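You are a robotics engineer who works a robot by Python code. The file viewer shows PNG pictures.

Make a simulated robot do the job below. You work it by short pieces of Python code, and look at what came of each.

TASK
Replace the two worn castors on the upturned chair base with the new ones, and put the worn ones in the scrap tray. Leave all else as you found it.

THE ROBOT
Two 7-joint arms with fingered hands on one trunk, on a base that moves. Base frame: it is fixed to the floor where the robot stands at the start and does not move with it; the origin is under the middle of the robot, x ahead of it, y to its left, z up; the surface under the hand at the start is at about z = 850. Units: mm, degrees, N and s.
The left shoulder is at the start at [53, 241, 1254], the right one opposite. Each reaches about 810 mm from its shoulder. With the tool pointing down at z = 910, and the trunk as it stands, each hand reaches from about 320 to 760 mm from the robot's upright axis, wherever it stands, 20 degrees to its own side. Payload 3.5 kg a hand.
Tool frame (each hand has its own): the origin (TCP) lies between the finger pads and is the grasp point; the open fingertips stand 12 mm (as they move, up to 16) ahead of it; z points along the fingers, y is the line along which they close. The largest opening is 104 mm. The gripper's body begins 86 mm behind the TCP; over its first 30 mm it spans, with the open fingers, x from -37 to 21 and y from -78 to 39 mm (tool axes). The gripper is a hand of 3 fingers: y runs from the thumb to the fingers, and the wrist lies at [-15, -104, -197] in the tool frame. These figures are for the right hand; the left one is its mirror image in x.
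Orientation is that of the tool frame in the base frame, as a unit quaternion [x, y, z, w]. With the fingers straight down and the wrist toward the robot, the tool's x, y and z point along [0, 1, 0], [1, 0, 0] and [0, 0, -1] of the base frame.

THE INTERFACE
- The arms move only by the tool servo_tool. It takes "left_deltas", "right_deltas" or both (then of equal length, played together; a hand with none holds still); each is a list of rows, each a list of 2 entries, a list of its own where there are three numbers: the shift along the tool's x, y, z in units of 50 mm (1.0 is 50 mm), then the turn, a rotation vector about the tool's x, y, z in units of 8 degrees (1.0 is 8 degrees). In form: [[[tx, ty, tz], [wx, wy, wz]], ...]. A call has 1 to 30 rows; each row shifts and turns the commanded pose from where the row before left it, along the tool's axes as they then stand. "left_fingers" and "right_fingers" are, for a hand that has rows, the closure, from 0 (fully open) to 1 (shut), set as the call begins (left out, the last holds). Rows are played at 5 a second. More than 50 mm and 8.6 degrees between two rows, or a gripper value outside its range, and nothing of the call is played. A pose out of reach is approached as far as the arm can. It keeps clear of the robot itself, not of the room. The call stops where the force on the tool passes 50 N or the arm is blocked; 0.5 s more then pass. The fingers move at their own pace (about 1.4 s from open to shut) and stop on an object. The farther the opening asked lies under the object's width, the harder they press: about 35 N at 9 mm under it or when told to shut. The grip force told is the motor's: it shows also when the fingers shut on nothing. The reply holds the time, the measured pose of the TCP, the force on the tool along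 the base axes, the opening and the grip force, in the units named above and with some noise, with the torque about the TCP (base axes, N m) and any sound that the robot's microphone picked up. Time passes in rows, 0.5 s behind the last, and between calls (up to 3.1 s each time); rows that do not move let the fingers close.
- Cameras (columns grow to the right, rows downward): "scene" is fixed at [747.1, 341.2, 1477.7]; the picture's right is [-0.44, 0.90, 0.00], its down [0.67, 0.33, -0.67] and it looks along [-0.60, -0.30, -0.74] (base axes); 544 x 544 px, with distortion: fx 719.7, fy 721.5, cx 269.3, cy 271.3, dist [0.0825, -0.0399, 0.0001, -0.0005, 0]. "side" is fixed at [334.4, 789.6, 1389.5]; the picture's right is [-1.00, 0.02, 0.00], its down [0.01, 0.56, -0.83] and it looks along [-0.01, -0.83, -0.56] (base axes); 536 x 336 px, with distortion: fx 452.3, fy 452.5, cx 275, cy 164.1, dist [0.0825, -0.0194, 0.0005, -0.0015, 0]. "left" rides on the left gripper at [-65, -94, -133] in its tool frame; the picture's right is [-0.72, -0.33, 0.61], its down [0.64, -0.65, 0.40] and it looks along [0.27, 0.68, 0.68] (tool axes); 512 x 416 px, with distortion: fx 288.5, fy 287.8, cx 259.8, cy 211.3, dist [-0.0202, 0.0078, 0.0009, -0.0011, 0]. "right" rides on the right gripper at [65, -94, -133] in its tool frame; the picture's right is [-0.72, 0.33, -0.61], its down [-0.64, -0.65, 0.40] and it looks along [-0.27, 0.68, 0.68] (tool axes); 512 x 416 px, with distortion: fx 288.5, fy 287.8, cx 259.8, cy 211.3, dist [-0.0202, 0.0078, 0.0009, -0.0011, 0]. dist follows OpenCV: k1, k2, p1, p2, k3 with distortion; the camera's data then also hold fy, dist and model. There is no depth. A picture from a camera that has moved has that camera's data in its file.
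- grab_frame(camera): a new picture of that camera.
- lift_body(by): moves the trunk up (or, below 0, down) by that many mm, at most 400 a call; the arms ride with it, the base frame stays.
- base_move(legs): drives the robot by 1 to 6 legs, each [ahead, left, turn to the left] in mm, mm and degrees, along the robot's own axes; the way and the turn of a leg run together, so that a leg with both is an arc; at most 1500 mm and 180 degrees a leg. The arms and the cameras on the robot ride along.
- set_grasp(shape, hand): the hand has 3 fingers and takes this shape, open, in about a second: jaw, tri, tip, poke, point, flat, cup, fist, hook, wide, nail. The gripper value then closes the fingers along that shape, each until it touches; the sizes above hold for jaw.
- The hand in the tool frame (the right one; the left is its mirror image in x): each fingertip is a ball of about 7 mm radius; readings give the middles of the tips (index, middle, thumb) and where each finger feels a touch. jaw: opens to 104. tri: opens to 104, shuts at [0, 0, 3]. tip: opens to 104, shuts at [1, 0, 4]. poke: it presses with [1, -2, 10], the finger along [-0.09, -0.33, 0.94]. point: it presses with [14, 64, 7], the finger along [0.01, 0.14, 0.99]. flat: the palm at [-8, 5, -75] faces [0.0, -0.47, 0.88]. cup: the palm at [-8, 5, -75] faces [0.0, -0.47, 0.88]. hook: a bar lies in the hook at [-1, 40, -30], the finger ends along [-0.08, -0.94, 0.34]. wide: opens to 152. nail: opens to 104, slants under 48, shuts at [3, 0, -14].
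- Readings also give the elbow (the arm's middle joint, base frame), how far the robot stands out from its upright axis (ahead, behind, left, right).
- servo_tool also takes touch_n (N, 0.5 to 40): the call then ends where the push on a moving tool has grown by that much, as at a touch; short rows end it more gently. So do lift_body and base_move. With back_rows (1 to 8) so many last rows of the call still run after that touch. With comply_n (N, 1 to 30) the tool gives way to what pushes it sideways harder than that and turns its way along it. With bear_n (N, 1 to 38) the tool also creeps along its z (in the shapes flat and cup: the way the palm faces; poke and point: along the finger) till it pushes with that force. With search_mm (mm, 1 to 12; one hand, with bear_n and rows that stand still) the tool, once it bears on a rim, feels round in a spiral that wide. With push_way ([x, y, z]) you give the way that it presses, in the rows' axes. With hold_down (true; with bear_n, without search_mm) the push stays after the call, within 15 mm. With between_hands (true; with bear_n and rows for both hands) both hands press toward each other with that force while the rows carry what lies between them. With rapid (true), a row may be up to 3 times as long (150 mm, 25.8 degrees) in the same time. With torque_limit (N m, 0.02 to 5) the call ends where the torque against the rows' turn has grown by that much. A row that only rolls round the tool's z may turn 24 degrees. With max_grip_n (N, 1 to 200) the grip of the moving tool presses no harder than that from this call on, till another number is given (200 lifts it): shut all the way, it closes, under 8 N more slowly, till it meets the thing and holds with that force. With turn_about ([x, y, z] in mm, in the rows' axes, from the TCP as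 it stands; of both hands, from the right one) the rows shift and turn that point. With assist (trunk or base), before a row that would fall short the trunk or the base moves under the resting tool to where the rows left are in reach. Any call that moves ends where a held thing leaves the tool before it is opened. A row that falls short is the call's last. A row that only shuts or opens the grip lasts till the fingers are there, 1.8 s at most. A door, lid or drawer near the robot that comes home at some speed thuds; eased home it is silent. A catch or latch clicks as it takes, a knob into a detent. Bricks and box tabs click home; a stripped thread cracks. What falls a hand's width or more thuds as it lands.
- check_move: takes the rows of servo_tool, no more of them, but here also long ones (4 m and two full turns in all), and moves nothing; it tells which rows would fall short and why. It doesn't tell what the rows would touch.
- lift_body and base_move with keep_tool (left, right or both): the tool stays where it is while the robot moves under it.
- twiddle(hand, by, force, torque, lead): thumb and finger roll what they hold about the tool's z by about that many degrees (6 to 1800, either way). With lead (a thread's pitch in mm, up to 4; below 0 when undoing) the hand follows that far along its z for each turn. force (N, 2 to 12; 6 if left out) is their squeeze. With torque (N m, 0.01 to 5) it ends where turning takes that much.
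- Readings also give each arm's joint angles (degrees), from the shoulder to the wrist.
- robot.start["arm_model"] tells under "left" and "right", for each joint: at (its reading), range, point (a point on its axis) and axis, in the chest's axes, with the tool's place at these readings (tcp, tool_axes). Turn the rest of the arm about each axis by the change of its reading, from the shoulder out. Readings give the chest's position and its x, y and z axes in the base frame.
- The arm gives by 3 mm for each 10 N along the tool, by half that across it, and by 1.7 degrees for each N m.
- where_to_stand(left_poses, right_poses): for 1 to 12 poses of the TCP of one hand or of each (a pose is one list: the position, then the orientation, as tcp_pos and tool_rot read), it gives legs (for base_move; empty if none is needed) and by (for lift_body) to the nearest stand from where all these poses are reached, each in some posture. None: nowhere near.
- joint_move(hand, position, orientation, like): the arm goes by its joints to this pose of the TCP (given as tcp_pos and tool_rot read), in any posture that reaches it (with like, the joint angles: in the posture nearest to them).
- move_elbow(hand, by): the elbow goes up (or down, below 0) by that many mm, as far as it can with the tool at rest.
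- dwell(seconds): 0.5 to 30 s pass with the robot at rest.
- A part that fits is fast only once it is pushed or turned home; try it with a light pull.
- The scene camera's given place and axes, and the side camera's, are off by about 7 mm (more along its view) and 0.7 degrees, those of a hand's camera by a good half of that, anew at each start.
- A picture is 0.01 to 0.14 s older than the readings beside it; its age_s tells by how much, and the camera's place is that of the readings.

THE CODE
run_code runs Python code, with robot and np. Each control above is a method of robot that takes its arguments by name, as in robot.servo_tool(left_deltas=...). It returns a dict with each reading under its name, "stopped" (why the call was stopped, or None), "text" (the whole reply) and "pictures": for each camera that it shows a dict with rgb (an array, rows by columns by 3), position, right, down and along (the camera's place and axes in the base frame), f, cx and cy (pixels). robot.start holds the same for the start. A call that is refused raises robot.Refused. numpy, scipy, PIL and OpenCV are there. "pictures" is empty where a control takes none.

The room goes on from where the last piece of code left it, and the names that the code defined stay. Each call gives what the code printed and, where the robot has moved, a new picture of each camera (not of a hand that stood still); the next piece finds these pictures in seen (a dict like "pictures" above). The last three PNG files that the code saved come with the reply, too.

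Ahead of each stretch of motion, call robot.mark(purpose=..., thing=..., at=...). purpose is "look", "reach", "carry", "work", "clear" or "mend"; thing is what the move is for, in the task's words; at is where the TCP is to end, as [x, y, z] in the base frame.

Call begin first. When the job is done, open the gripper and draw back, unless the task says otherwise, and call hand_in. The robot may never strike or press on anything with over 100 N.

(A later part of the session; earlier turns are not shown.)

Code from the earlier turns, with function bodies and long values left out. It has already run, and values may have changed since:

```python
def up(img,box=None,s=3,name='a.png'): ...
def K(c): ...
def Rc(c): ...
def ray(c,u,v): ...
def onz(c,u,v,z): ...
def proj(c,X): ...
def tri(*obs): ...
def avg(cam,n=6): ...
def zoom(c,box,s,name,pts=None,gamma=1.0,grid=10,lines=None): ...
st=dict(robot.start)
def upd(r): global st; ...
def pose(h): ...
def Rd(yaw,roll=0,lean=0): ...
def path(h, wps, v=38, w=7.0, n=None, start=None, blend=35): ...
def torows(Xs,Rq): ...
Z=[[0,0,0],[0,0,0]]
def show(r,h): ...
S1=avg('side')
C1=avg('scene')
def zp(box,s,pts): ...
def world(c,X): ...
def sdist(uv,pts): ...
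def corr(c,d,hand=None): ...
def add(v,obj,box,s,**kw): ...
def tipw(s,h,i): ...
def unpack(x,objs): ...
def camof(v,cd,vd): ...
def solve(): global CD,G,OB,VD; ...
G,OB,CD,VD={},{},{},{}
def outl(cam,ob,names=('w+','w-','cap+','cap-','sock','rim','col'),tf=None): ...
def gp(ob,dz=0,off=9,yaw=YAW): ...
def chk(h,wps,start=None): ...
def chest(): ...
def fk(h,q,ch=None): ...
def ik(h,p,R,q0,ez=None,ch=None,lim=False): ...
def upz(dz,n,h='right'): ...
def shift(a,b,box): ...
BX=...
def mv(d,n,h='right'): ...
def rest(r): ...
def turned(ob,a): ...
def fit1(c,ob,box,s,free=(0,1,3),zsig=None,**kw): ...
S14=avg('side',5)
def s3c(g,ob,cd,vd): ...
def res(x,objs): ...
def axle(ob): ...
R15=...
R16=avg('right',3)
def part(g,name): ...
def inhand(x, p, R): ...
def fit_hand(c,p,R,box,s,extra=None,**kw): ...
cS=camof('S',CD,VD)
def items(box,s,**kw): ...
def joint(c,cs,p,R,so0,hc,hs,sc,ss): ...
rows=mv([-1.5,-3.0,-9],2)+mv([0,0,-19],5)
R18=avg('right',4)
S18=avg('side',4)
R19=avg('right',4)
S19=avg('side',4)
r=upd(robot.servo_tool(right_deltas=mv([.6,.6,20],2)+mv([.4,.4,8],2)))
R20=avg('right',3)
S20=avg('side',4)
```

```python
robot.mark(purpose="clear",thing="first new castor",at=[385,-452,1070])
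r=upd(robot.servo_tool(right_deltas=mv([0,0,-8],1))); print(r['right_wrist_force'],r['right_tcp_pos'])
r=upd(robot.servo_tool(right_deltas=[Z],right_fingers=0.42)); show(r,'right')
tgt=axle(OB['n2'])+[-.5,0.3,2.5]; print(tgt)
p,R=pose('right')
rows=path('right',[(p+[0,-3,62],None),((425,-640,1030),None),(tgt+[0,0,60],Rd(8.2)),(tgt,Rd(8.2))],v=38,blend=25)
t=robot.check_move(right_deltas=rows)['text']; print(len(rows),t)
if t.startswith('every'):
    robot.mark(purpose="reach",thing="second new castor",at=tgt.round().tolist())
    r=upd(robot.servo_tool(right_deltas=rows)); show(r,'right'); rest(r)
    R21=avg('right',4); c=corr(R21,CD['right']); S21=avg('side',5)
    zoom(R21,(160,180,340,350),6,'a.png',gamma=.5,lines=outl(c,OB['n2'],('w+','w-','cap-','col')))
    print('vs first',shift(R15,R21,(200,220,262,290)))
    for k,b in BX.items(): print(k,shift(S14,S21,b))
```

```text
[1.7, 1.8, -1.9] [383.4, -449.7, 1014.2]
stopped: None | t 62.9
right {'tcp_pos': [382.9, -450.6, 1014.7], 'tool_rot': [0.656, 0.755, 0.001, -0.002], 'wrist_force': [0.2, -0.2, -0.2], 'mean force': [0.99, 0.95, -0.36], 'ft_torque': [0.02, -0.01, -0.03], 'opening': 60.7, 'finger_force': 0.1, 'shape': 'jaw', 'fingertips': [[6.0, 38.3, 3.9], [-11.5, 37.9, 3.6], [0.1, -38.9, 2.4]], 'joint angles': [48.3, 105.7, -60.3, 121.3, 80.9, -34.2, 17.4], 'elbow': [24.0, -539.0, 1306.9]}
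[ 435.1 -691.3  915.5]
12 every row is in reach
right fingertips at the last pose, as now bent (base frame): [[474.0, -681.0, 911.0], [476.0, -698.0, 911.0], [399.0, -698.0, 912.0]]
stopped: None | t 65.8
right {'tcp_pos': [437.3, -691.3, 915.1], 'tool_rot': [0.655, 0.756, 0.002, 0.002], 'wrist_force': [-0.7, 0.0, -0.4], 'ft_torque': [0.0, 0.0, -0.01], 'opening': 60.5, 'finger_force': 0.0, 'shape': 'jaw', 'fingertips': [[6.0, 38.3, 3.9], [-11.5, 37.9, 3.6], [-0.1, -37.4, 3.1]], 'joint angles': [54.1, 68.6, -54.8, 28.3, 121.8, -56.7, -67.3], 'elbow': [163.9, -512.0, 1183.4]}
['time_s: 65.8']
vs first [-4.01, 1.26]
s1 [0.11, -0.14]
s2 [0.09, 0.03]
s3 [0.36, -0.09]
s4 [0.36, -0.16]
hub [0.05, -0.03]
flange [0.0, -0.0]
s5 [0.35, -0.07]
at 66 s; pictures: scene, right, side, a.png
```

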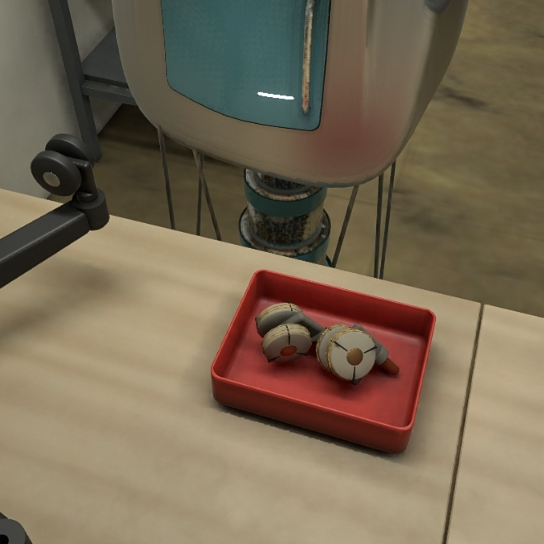

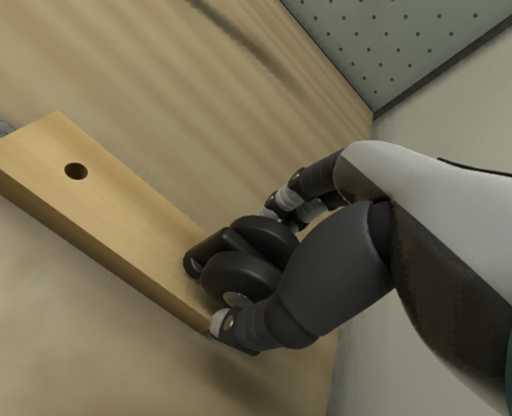

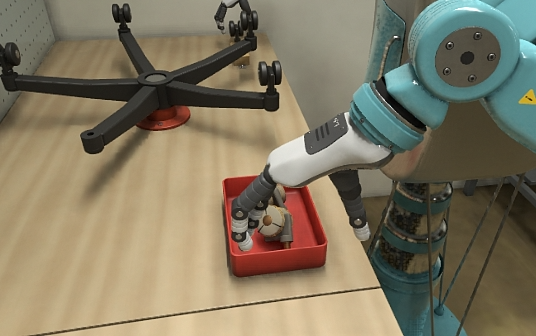

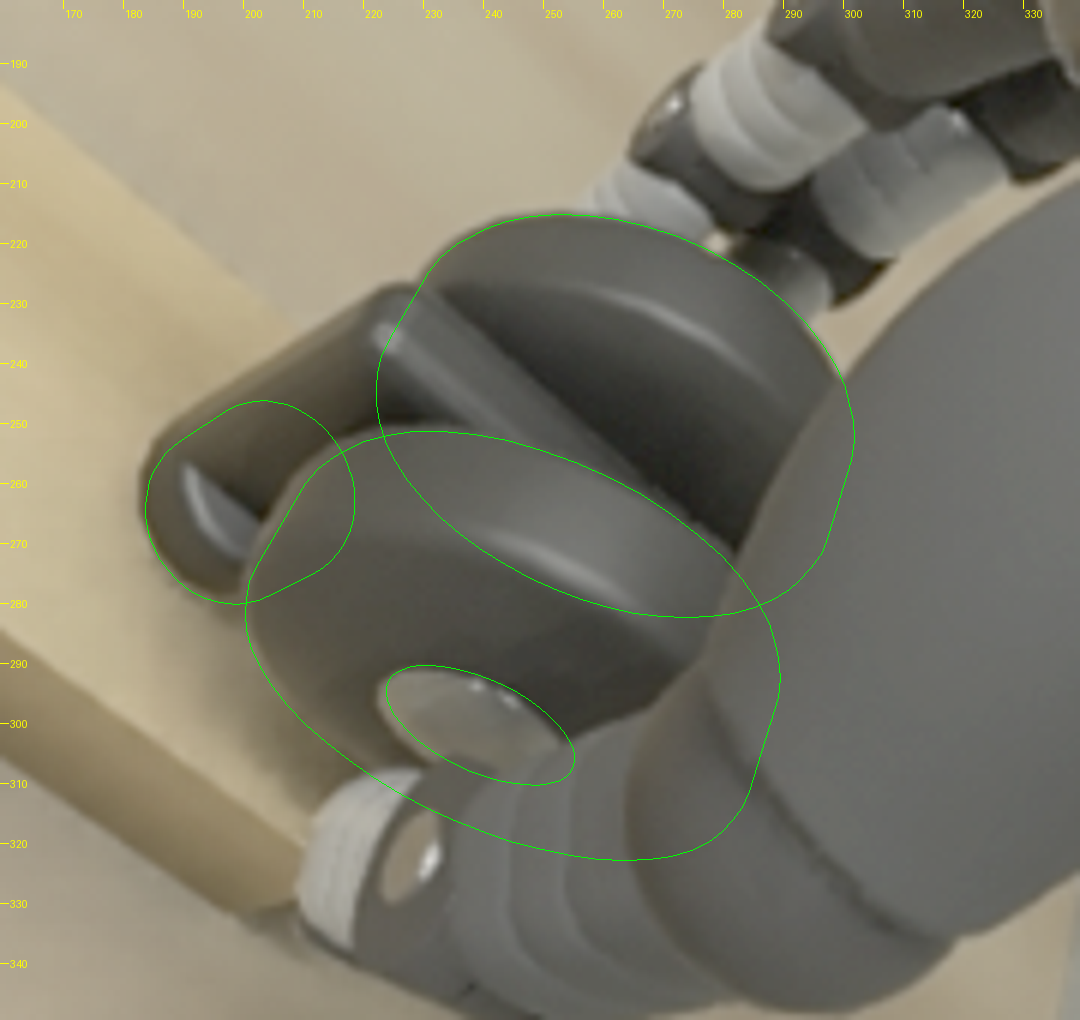

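```python
r=upd(robot.servo_tool(right_deltas=[[[1.2/50,-2.6/50,0.3/50],[0,0,0]],Z,Z,Z],right_fingers=1.0)); show(r,'right')
R22=avg('right',3); print('vs first',shift(R16,R22,(200,220,262,285)))
s1c=np.array([650,84,976,8.3])
hov=axle(s1c)+[0,0,2+22+11]; print(hov)
p,R=pose('right'); Rh=Rd(8.3)
rows=mv([0,0,8],1)+mv([0,0,24],2)+path('right',[(p+[10,25,165],Rh),((540,-350,1105),Rh),(hov+[-18,-60,38],Rh),(hov+[0,0,16],Rh),(hov,Rh)],v=44,start=(p+[0,0,32],R),blend=30)
t=robot.check_move(right_deltas=rows)['text']; print(len(rows),t)
if t.startswith('every') and 28<st['right_opening']<44:
    robot.mark(purpose="carry",thing="second new castor to the far left socket",at=(hov-[0,0,33]).round().tolist())
    r=upd(robot.servo_tool(right_deltas=rows)); show(r,'right'); rest(r)
    R23=avg('right',5);S23=avg('side',5)
    zoom(R23,(135,205,275,320),8,'a.png',gamma=.5)
    zoom(S23,(55,65,120,160),11,'c.png',gamma=.6)
```

```text
stopped: None | t 67.0
right {'tcp_pos': [434.9, -691.8, 914.7], 'tool_rot': [0.655, 0.756, 0.002, 0.002], 'wrist_force': [0.7, -0.2, 0.0], 'mean force': [0.63, 0.04, 0.1], 'ft_torque': [0.03, 0.01, -0.04], 'opening': 38.1, 'finger_force': 35.2, 'shape': 'jaw', 'fingertips': [[5.7, 24.6, 4.2], [-12.1, 25.8, 3.9], [-0.5, -29.9, 3.0]], 'touch': [[5.8, 19.2, 3.6], [-11.0, 20.1, 5.4], [-0.2, -23.7, 3.1]], 'joint angles': [52.7, 69.6, -54.6, 30.2, 122.4, -55.9, -66.6], 'elbow': [155.2, -514.9, 1182.0]}
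vs first [-1.94, 0.78]
[ 652.9   64.  1048.1]
25 every row is in reach
right fingertips at the last pose, as now bent (base frame): [[676.0, 74.0, 1042.0], [678.0, 58.0, 1042.0], [622.0, 60.0, 1043.0]]
stopped: None | t 72.4
right {'tcp_pos': [652.0, 64.0, 1043.9], 'tool_rot': [0.652, 0.758, -0.002, -0.002], 'wrist_force': [-0.3, -0.1, -0.7], 'ft_torque': [0.0, -0.01, -0.02], 'opening': 30.9, 'finger_force': 35.3, 'shape': 'jaw', 'fingertips': [[5.7, 24.6, 4.2], [-9.7, 25.2, 4.4], [0.7, -27.8, 3.0]], 'touch': [[6.1, 20.6, 4.1], [-9.2, 21.4, 4.5], [0.8, -23.2, 2.6]], 'joint angles': [89.3, -12.6, -77.5, 34.6, 51.8, -64.5, 42.5], 'elbow': [338.5, -150.6, 1236.2]}
['time_s: 72.4']
at 72 s; pictures: scene, right, side, a.png, c.png
```

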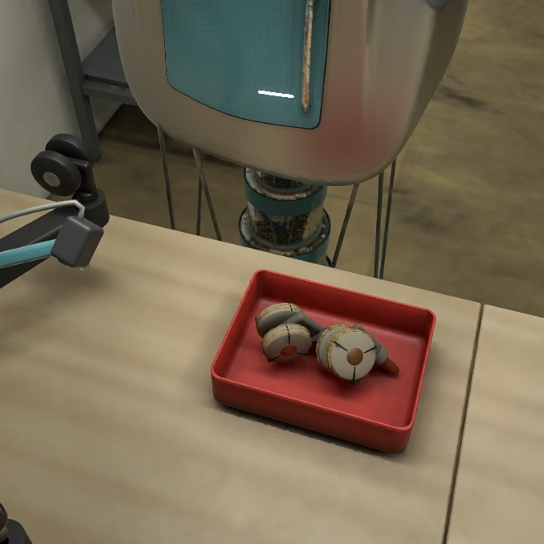

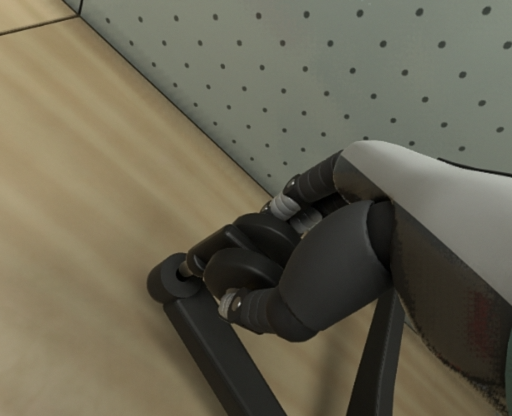

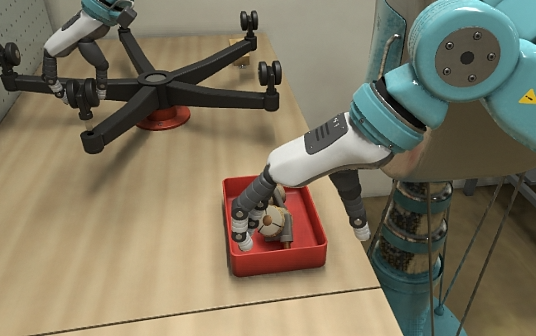

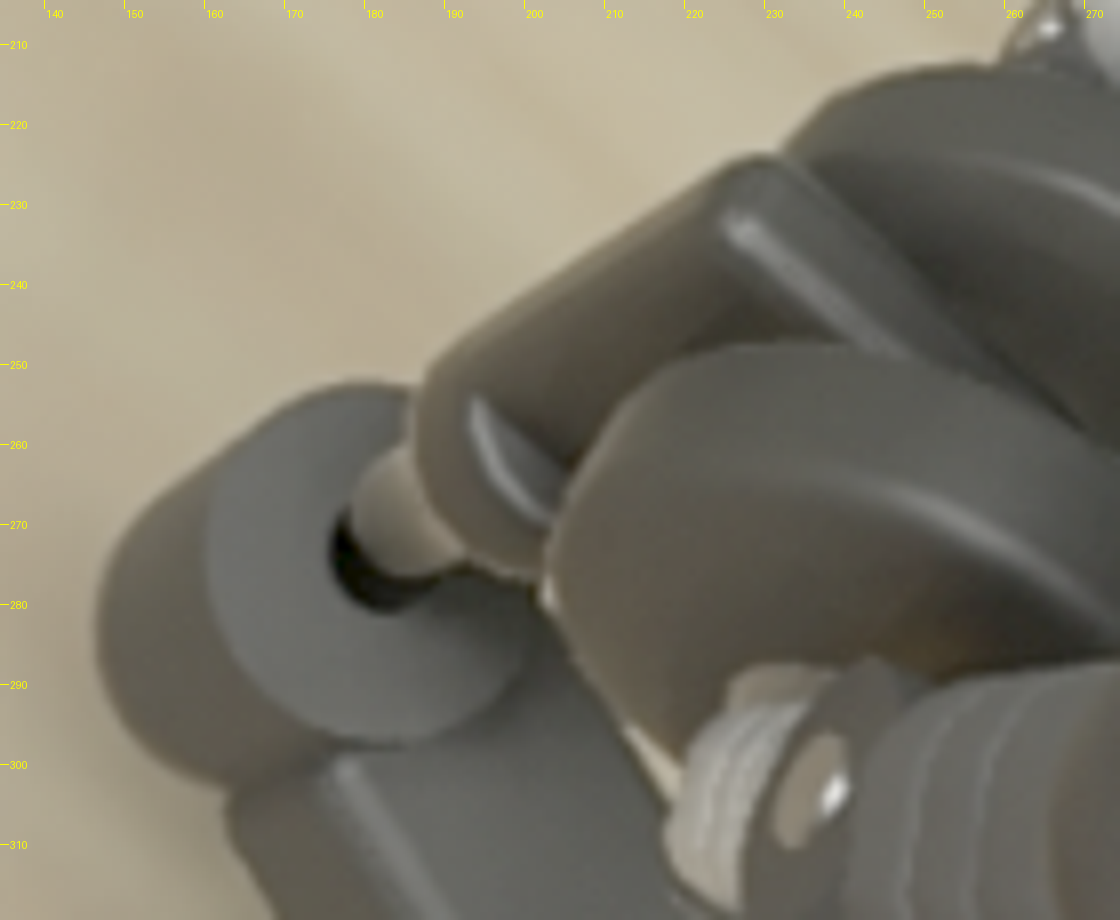

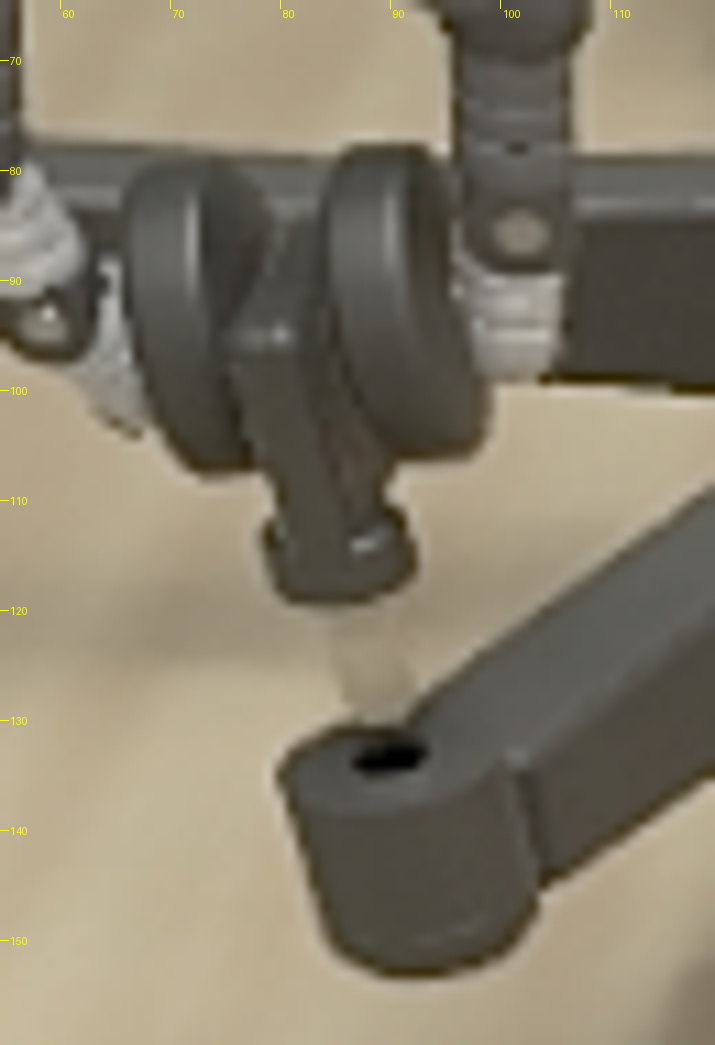

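```python
p,R=pose('right'); c=corr(R23,CD['right']); B=(135,205)
hc=items(B,8,wP=[(780,152),(835,94),(905,68),(970,62)],wM=[(545,560),(575,478),(630,395),(690,355),(790,341),(860,346),(575,645),(625,722),(680,790)],col=[(410,440),(422,380),(428,505),(475,560),(535,583)],stem=[(351,505),(367,468),(403,447),(368,550),(412,576),(460,563)])
hs=items(B,8,rim=[(206,550),(220,475),(285,403),(355,380),(240,660),(300,720),(385,745),(470,722),(525,660)],sock=[(96,620),(112,545),(170,487),(112,700),(160,760),(215,787)],hole=[(329,550),(340,517),(345,595),(385,614),(425,597)])
sc=items((55,65),11,wP=[(123,240),(140,175),(190,158),(135,350),(165,440),(215,478),(275,225)],wM=[(324,230),(340,165),(390,144),(435,165),(490,400),(470,452),(430,462)],col=[(262,550),(417,560),(330,606),(385,592)],stem=[(328,640),(344,700),(404,630),(418,685),(385,724)])
ss=items((55,65),11,rim=[(276,778),(310,742),(370,816)],sock=[(300,855),(328,935),(400,978),(480,962),(540,905)],hole=[(352,763),(428,752),(390,775),(390,742)])
tf,so,c2,tip,seat=joint(c,cS,p,R,s1c,hc,hs,sc,ss)
zoom(S23,(55,65,120,160),9,'c.png',gamma=.6,lines=outl(c2,so,('sock','rim','hole'))+outl(c2,None,('w+','w-','col','stem'),tf))
zoom(R23,(135,205,275,320),6,'a.png',gamma=.5,lines=outl(c,so,('sock','rim','hole'))+outl(c,None,('w+','w-','col','stem'),tf))
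```

```text
[  0.8   0.2  -1.   -0.3   0.7  -0.  651.1  82.9 975.    0.9   0.1  22.6] rms 1.24
tip->hole [  2.3  -2.6 -10.4] seat->hole [  2.2  -2.3 -32.9]
at 72 s; pictures: c.png, a.png
```

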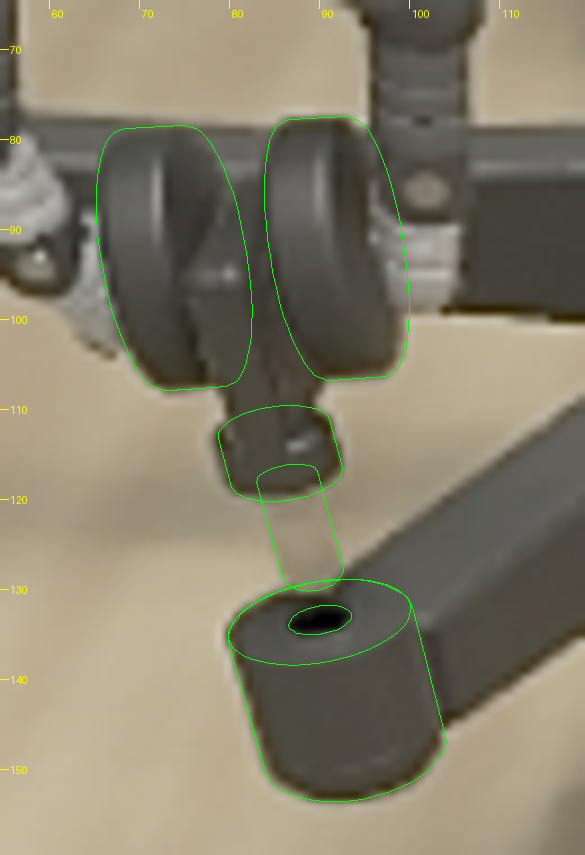

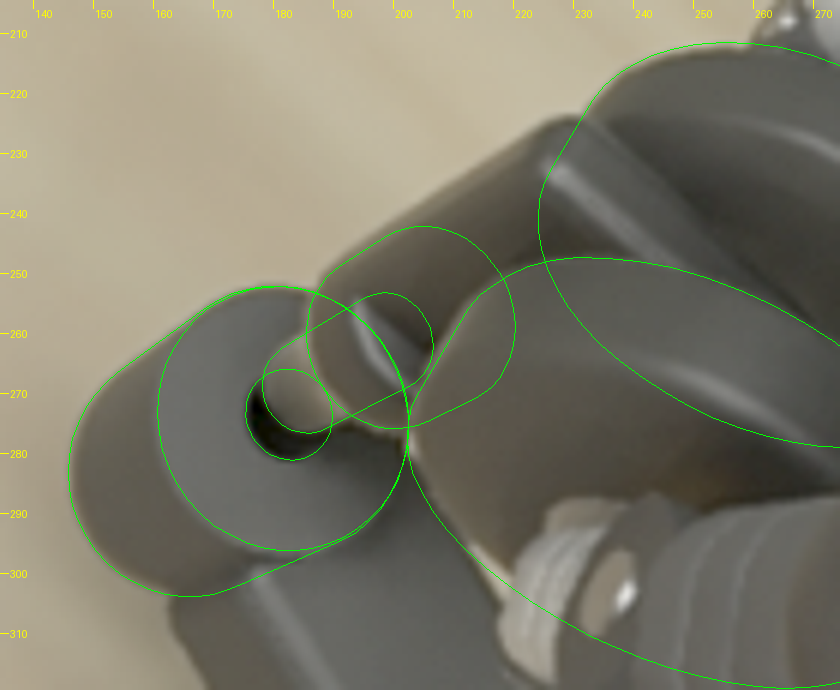

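```python
robot.mark(purpose="work",thing="second new castor into its socket",at=[654,62,1005])
rows=mv([1.9,-2.5,-5],2)+mv([0,0,-18],5)
r=upd(robot.servo_tool(right_deltas=rows,touch_n=2.5)); show(r,'right'); rest(r)
R24=avg('right',4);S24=avg('side',4)
for k,b in BX.items(): print(k,shift(S23,S24,b))
zoom(R24,(135,205,275,320),7,'a.png',gamma=.5)
zoom(S24,(55,65,120,160),9,'c.png',gamma=.6)
```

```text
stopped: None | t 74.3
right {'tcp_pos': [653.2, 62.0, 1023.4], 'tool_rot': [0.652, 0.758, -0.001, -0.002], 'wrist_force': [-0.1, 0.5, -0.7], 'ft_torque': [-0.03, 0.06, 0.0], 'opening': 30.7, 'finger_force': 34.7, 'shape': 'jaw', 'fingertips': [[5.7, 24.6, 4.2], [-11.2, 25.4, 4.2], [0.6, -27.9, 2.9]], 'touch': [[5.9, 20.8, 3.6], [-11.1, 21.6, 3.6], [0.8, -22.9, 3.1]], 'joint angles': [87.1, -12.4, -78.0, 34.1, 50.5, -62.3, 42.6], 'elbow': [337.0, -149.0, 1222.1]}
['time_s: 74.3']
s1 [-0.05, -0.03]
s2 [-0.02, 0.03]
s3 [6.37, -0.22]
s4 [0.01, -0.04]
hub [0.01, -0.01]
flange [-0.03, 0.0]
s5 [-0.01, 0.01]
at 74 s; pictures: scene, right, side, a.png, c.png
```

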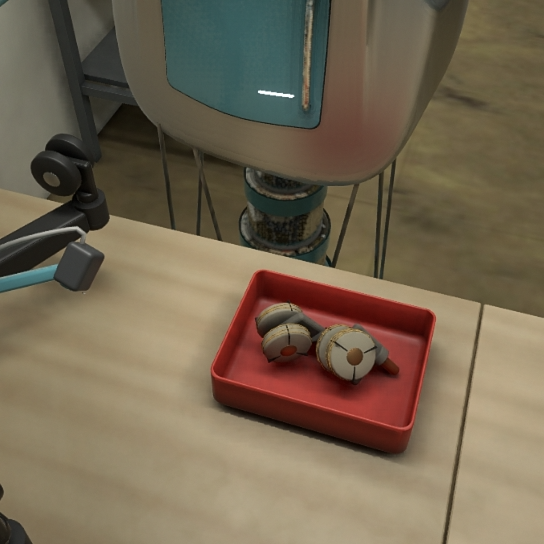

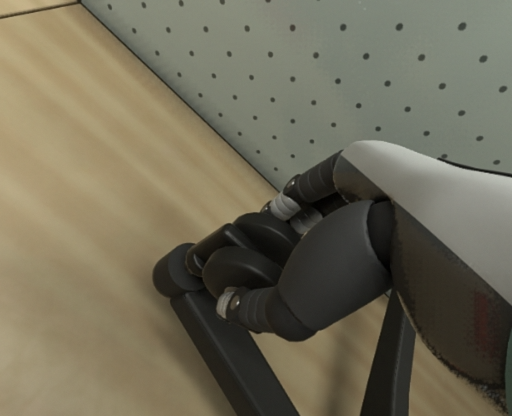

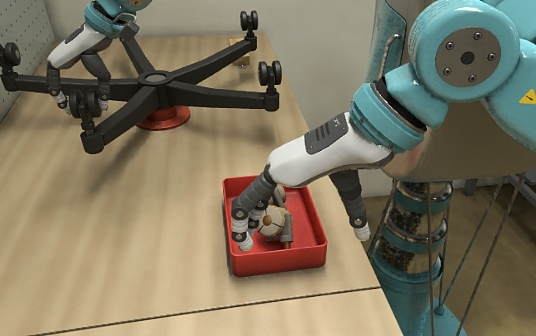

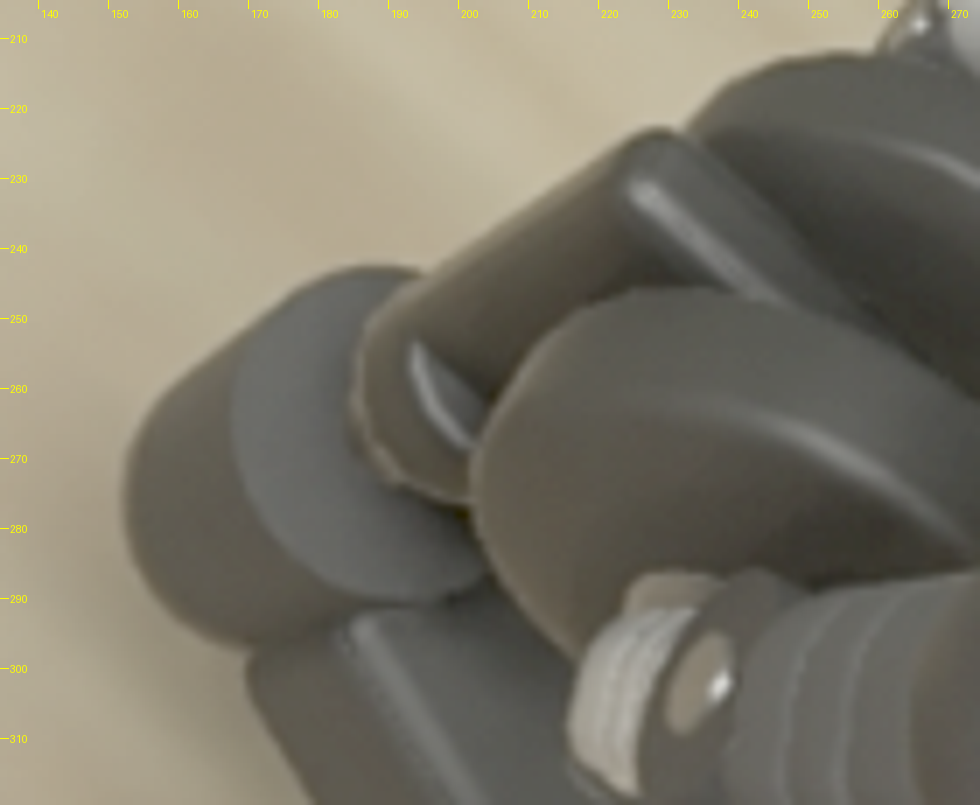

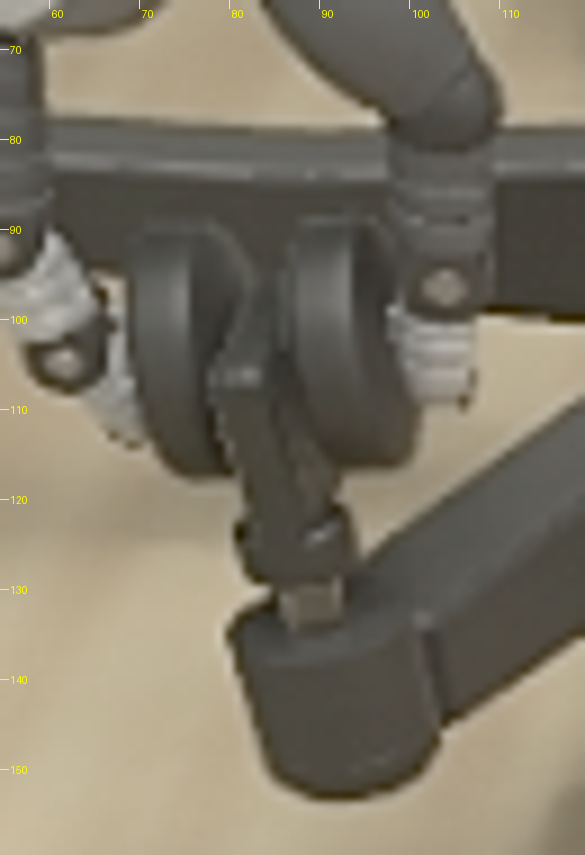

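```python
r=upd(robot.servo_tool(right_deltas=mv([.2,.9,-30],8),touch_n=30)); show(r,'right'); rest(r)
R25=avg('right',4);S25=avg('side',4)
zoom(R25,(135,205,275,320),6,'a.png',gamma=.5)
zoom(S25,(55,65,120,160),8,'c.png',gamma=.6)
```

```text
stopped: None | t 76.1
right {'tcp_pos': [653.9, 64.7, 1008.9], 'tool_rot': [0.652, 0.758, 0.004, -0.001], 'wrist_force': [-1.4, -2.0, 23.2], 'ft_torque': [-0.05, 0.23, -0.06], 'opening': 31.5, 'finger_force': 35.1, 'shape': 'jaw', 'fingertips': [[6.2, 24.0, 4.4], [-10.6, 23.8, 4.6], [-0.4, -28.2, 2.7]], 'touch': [[5.6, 21.0, 3.6], [-10.8, 20.0, 3.5], [0.6, -23.8, 2.6]], 'joint angles': [85.5, -14.0, -78.0, 30.8, 49.4, -59.6, 42.1], 'elbow': [335.6, -141.0, 1217.2]}
['time_s: 76.1', 'heard: snap']
at 76 s; pictures: scene, right, side, a.png, c.png
```

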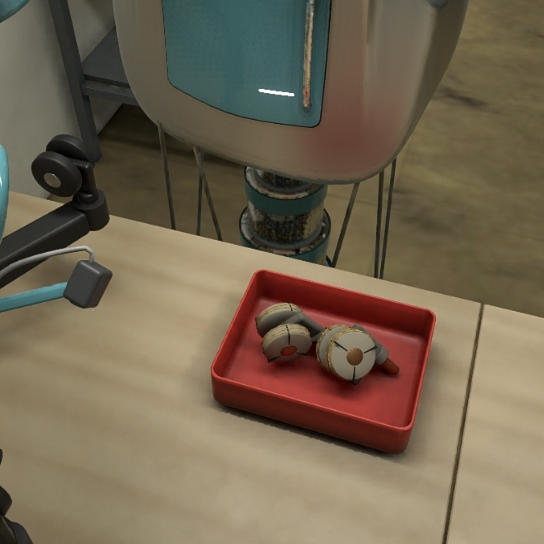

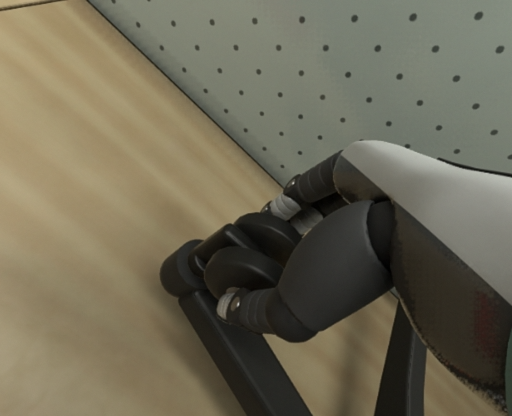

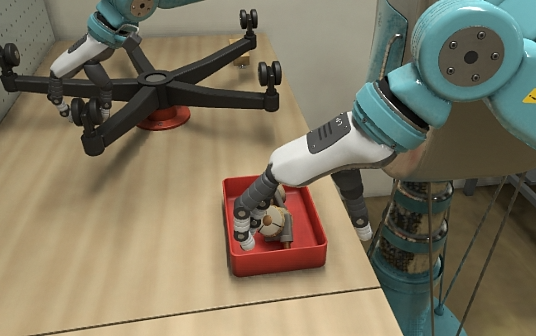

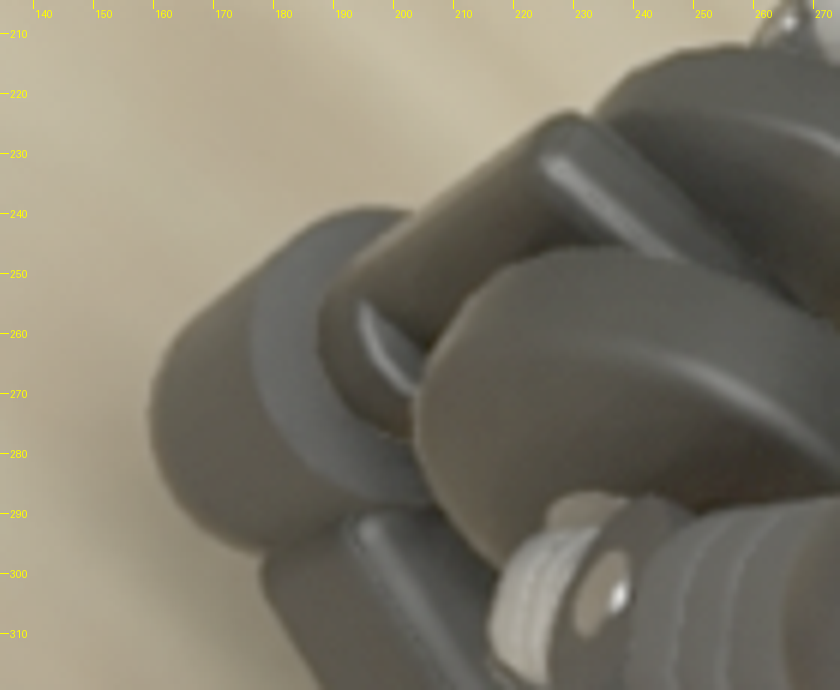

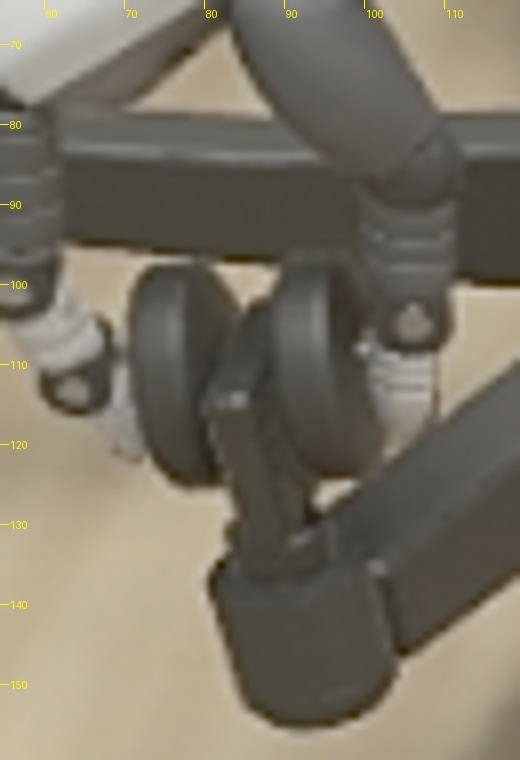

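```python
robot.mark(purpose="work",thing="second new castor, light pull to try its seat",at=[653,61,1018])
r=upd(robot.servo_tool(right_deltas=mv([-.2,-.9,21],2)+mv([-.2,-1,9],2))); show(r,'right'); rest(r)
R26=avg('right',3);S26=avg('side',4)
for k,b in BX.items(): print(k,shift(S23,S26,b))
zoom(R26,(135,205,275,320),5,'a.png',gamma=.5)
```

```text
stopped: None | t 77.2
right {'tcp_pos': [654.2, 61.8, 1016.1], 'tool_rot': [0.654, 0.757, -0.003, -0.001], 'wrist_force': [-1.3, 0.2, -10.8], 'ft_torque': [0.01, -0.1, -0.08], 'opening': 31.2, 'finger_force': 34.5, 'shape': 'jaw', 'fingertips': [[6.2, 24.0, 4.4], [-10.6, 23.8, 4.6], [-0.4, -28.2, 2.7]], 'touch': [[6.1, 21.5, 3.8], [-10.4, 20.0, 3.6], [-0.6, -23.6, 3.3]], 'joint angles': [87.6, -12.4, -80.9, 33.9, 52.6, -61.6, 43.6], 'elbow': [338.6, -148.8, 1223.9]}
['time_s: 77.2']
s1 [-0.6, -2.46]
s2 [-0.09, -1.05]
s3 [3.32, -3.02]
s4 [-0.09, -0.72]
hub [-0.08, -0.15]
flange [-0.03, 0.01]
s5 [-0.15, 0.83]
at 77 s; pictures: scene, right, side, a.png
```

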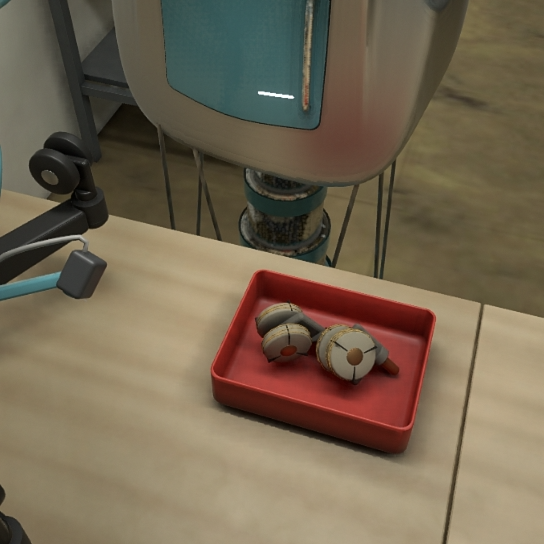

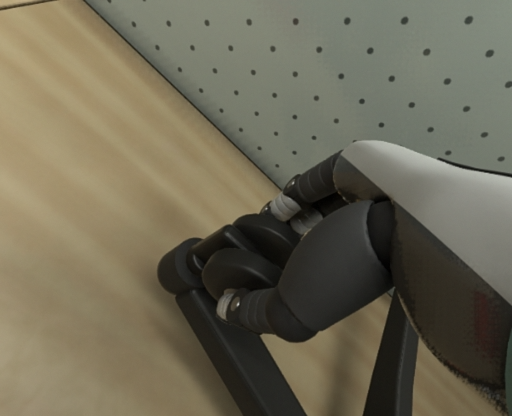

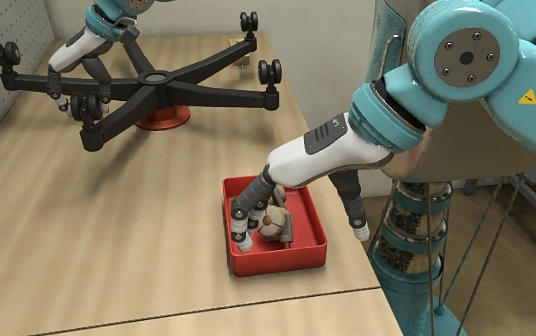

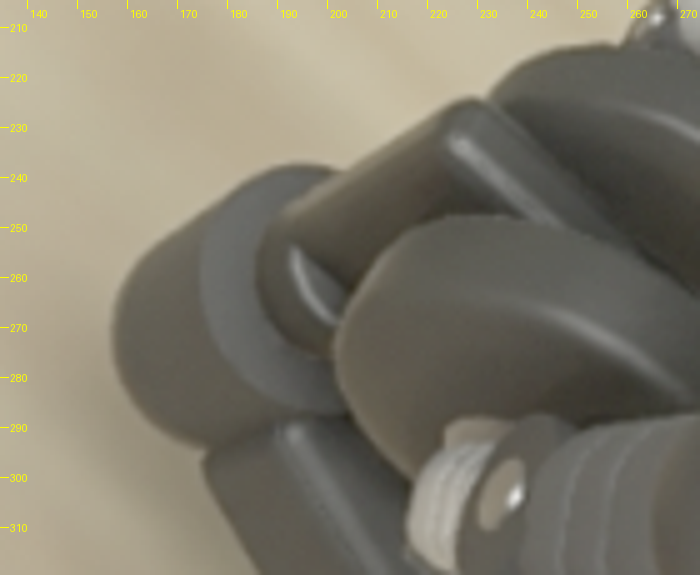

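```python
end=np.array([530,30,1150.])
robot.mark(purpose="clear",thing="second new castor",at=end.tolist())
r=upd(robot.servo_tool(right_deltas=mv([0,.6,-11],2))); print(r['right_wrist_force'],r['right_tcp_pos'])
p,R=pose('right')
rows=[Z,Z]+path('right',[(p+[-3,0,85],None),(end,Rd(8))],v=40,blend=25)
t=robot.check_move(right_deltas=rows)['text']; print(t)
r=upd(robot.servo_tool(right_deltas=rows,right_fingers=0.0)); show(r,'right'); rest(r)
S27=avg('side',6);C27=avg('scene',4);R27=avg('right',4)
for k,b in BX.items(): print(k,shift(S1,S27,b))
print('tray',shift(C1,C27,(205,355,260,415)),shift(C1,C27,(405,295,445,335)))
zoom(S27,(0,0,300,170),4,'a.png',gamma=.6)
zoom(R27,(0,0,512,416),2,'b.png',gamma=.6,grid=0)
```

```text
[0.4, 3.2, -0.6] [654.1, 63.2, 1012.7]
every row is in reach
right fingertips at the last pose, as now bent (base frame): [[553.0, 39.0, 1146.0], [556.0, 22.0, 1146.0], [503.0, 26.0, 1147.0]]
stopped: None | t 85.2
right {'tcp_pos': [529.1, 28.7, 1149.5], 'tool_rot': [0.656, 0.754, -0.002, 0.001], 'wrist_force': [0.9, 0.6, -0.3], 'ft_torque': [0.02, 0.02, -0.02], 'opening': 96.0, 'finger_force': 0.1, 'shape': 'jaw', 'fingertips': [[6.2, 58.5, 2.6], [-10.2, 59.1, 4.0], [0.1, -59.3, 1.7]], 'joint angles': [104.8, 10.1, -84.0, 88.4, 64.4, -85.6, 70.3], 'elbow': [349.7, -264.7, 1307.1]}
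['time_s: 85.2']
s1 [0.3, 0.1]
s2 [0.04, 0.07]
s3 [0.22, 0.45]
s4 [-0.22, 0.2]
hub [-0.01, 0.05]
flange [-0.21, 0.03]
s5 [-0.09, -0.07]
tray [0.08, 0.21] [0.03, 0.03]
at 87 s; pictures: scene, right, side, a.png, b.png
```

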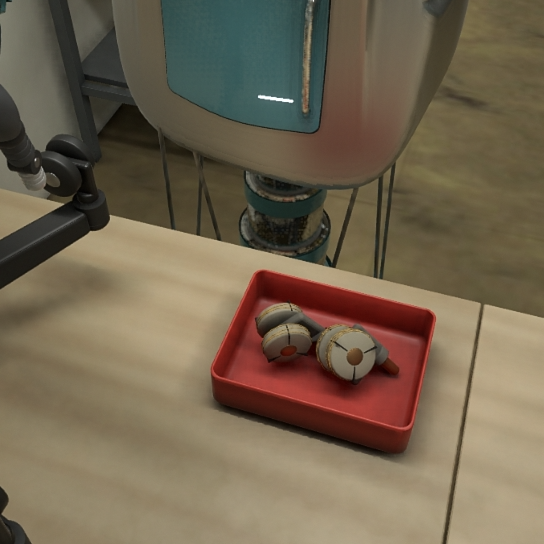

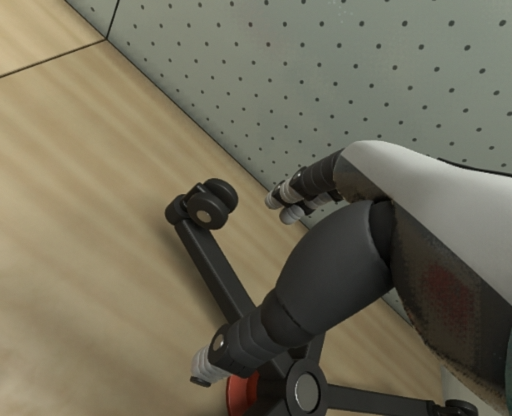

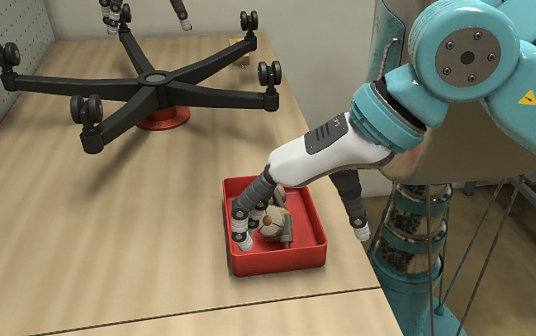

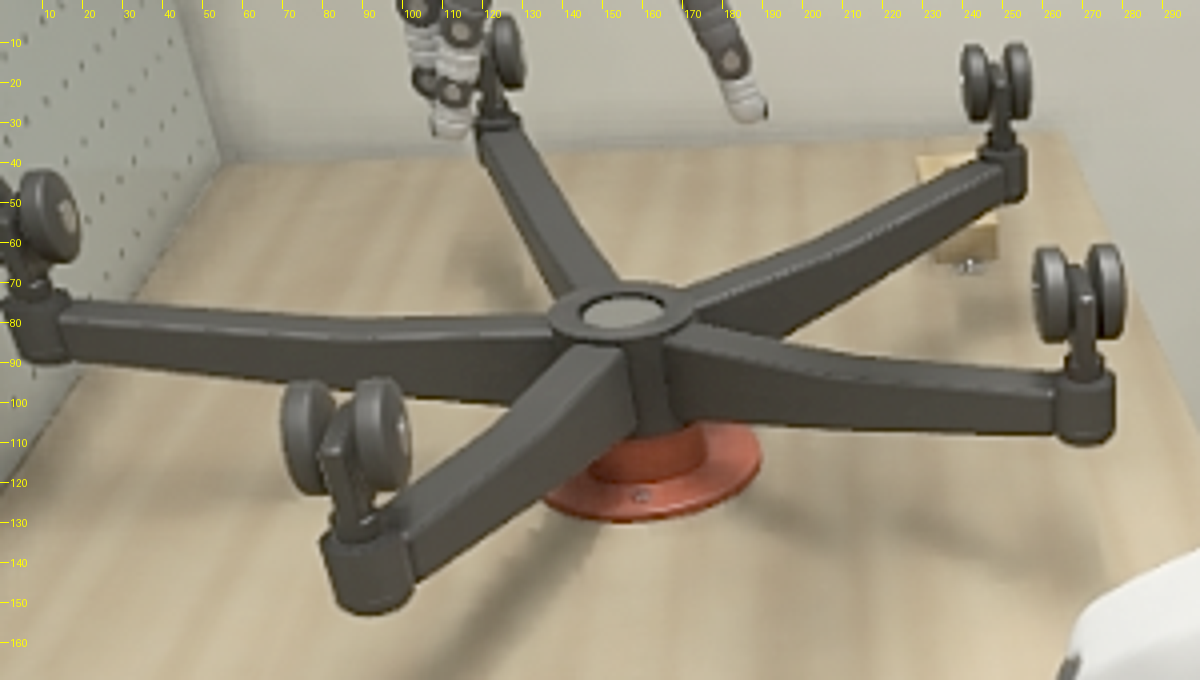

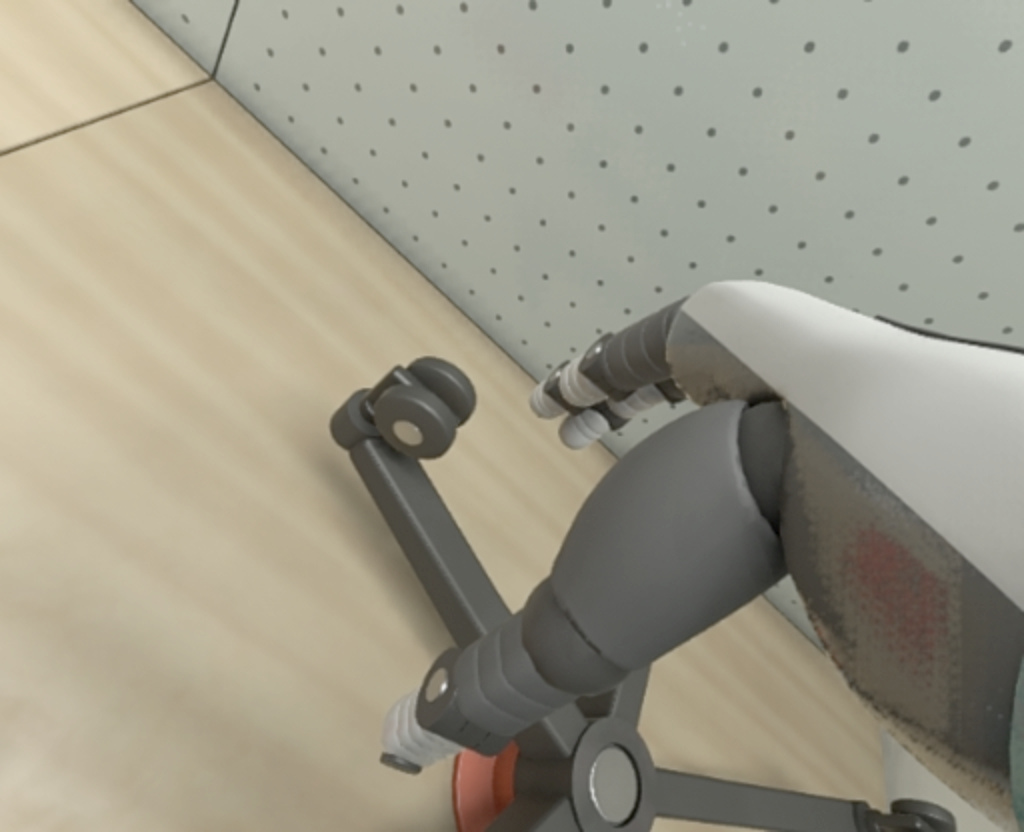

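Request:
hand_in()

```text
Handed in.
```

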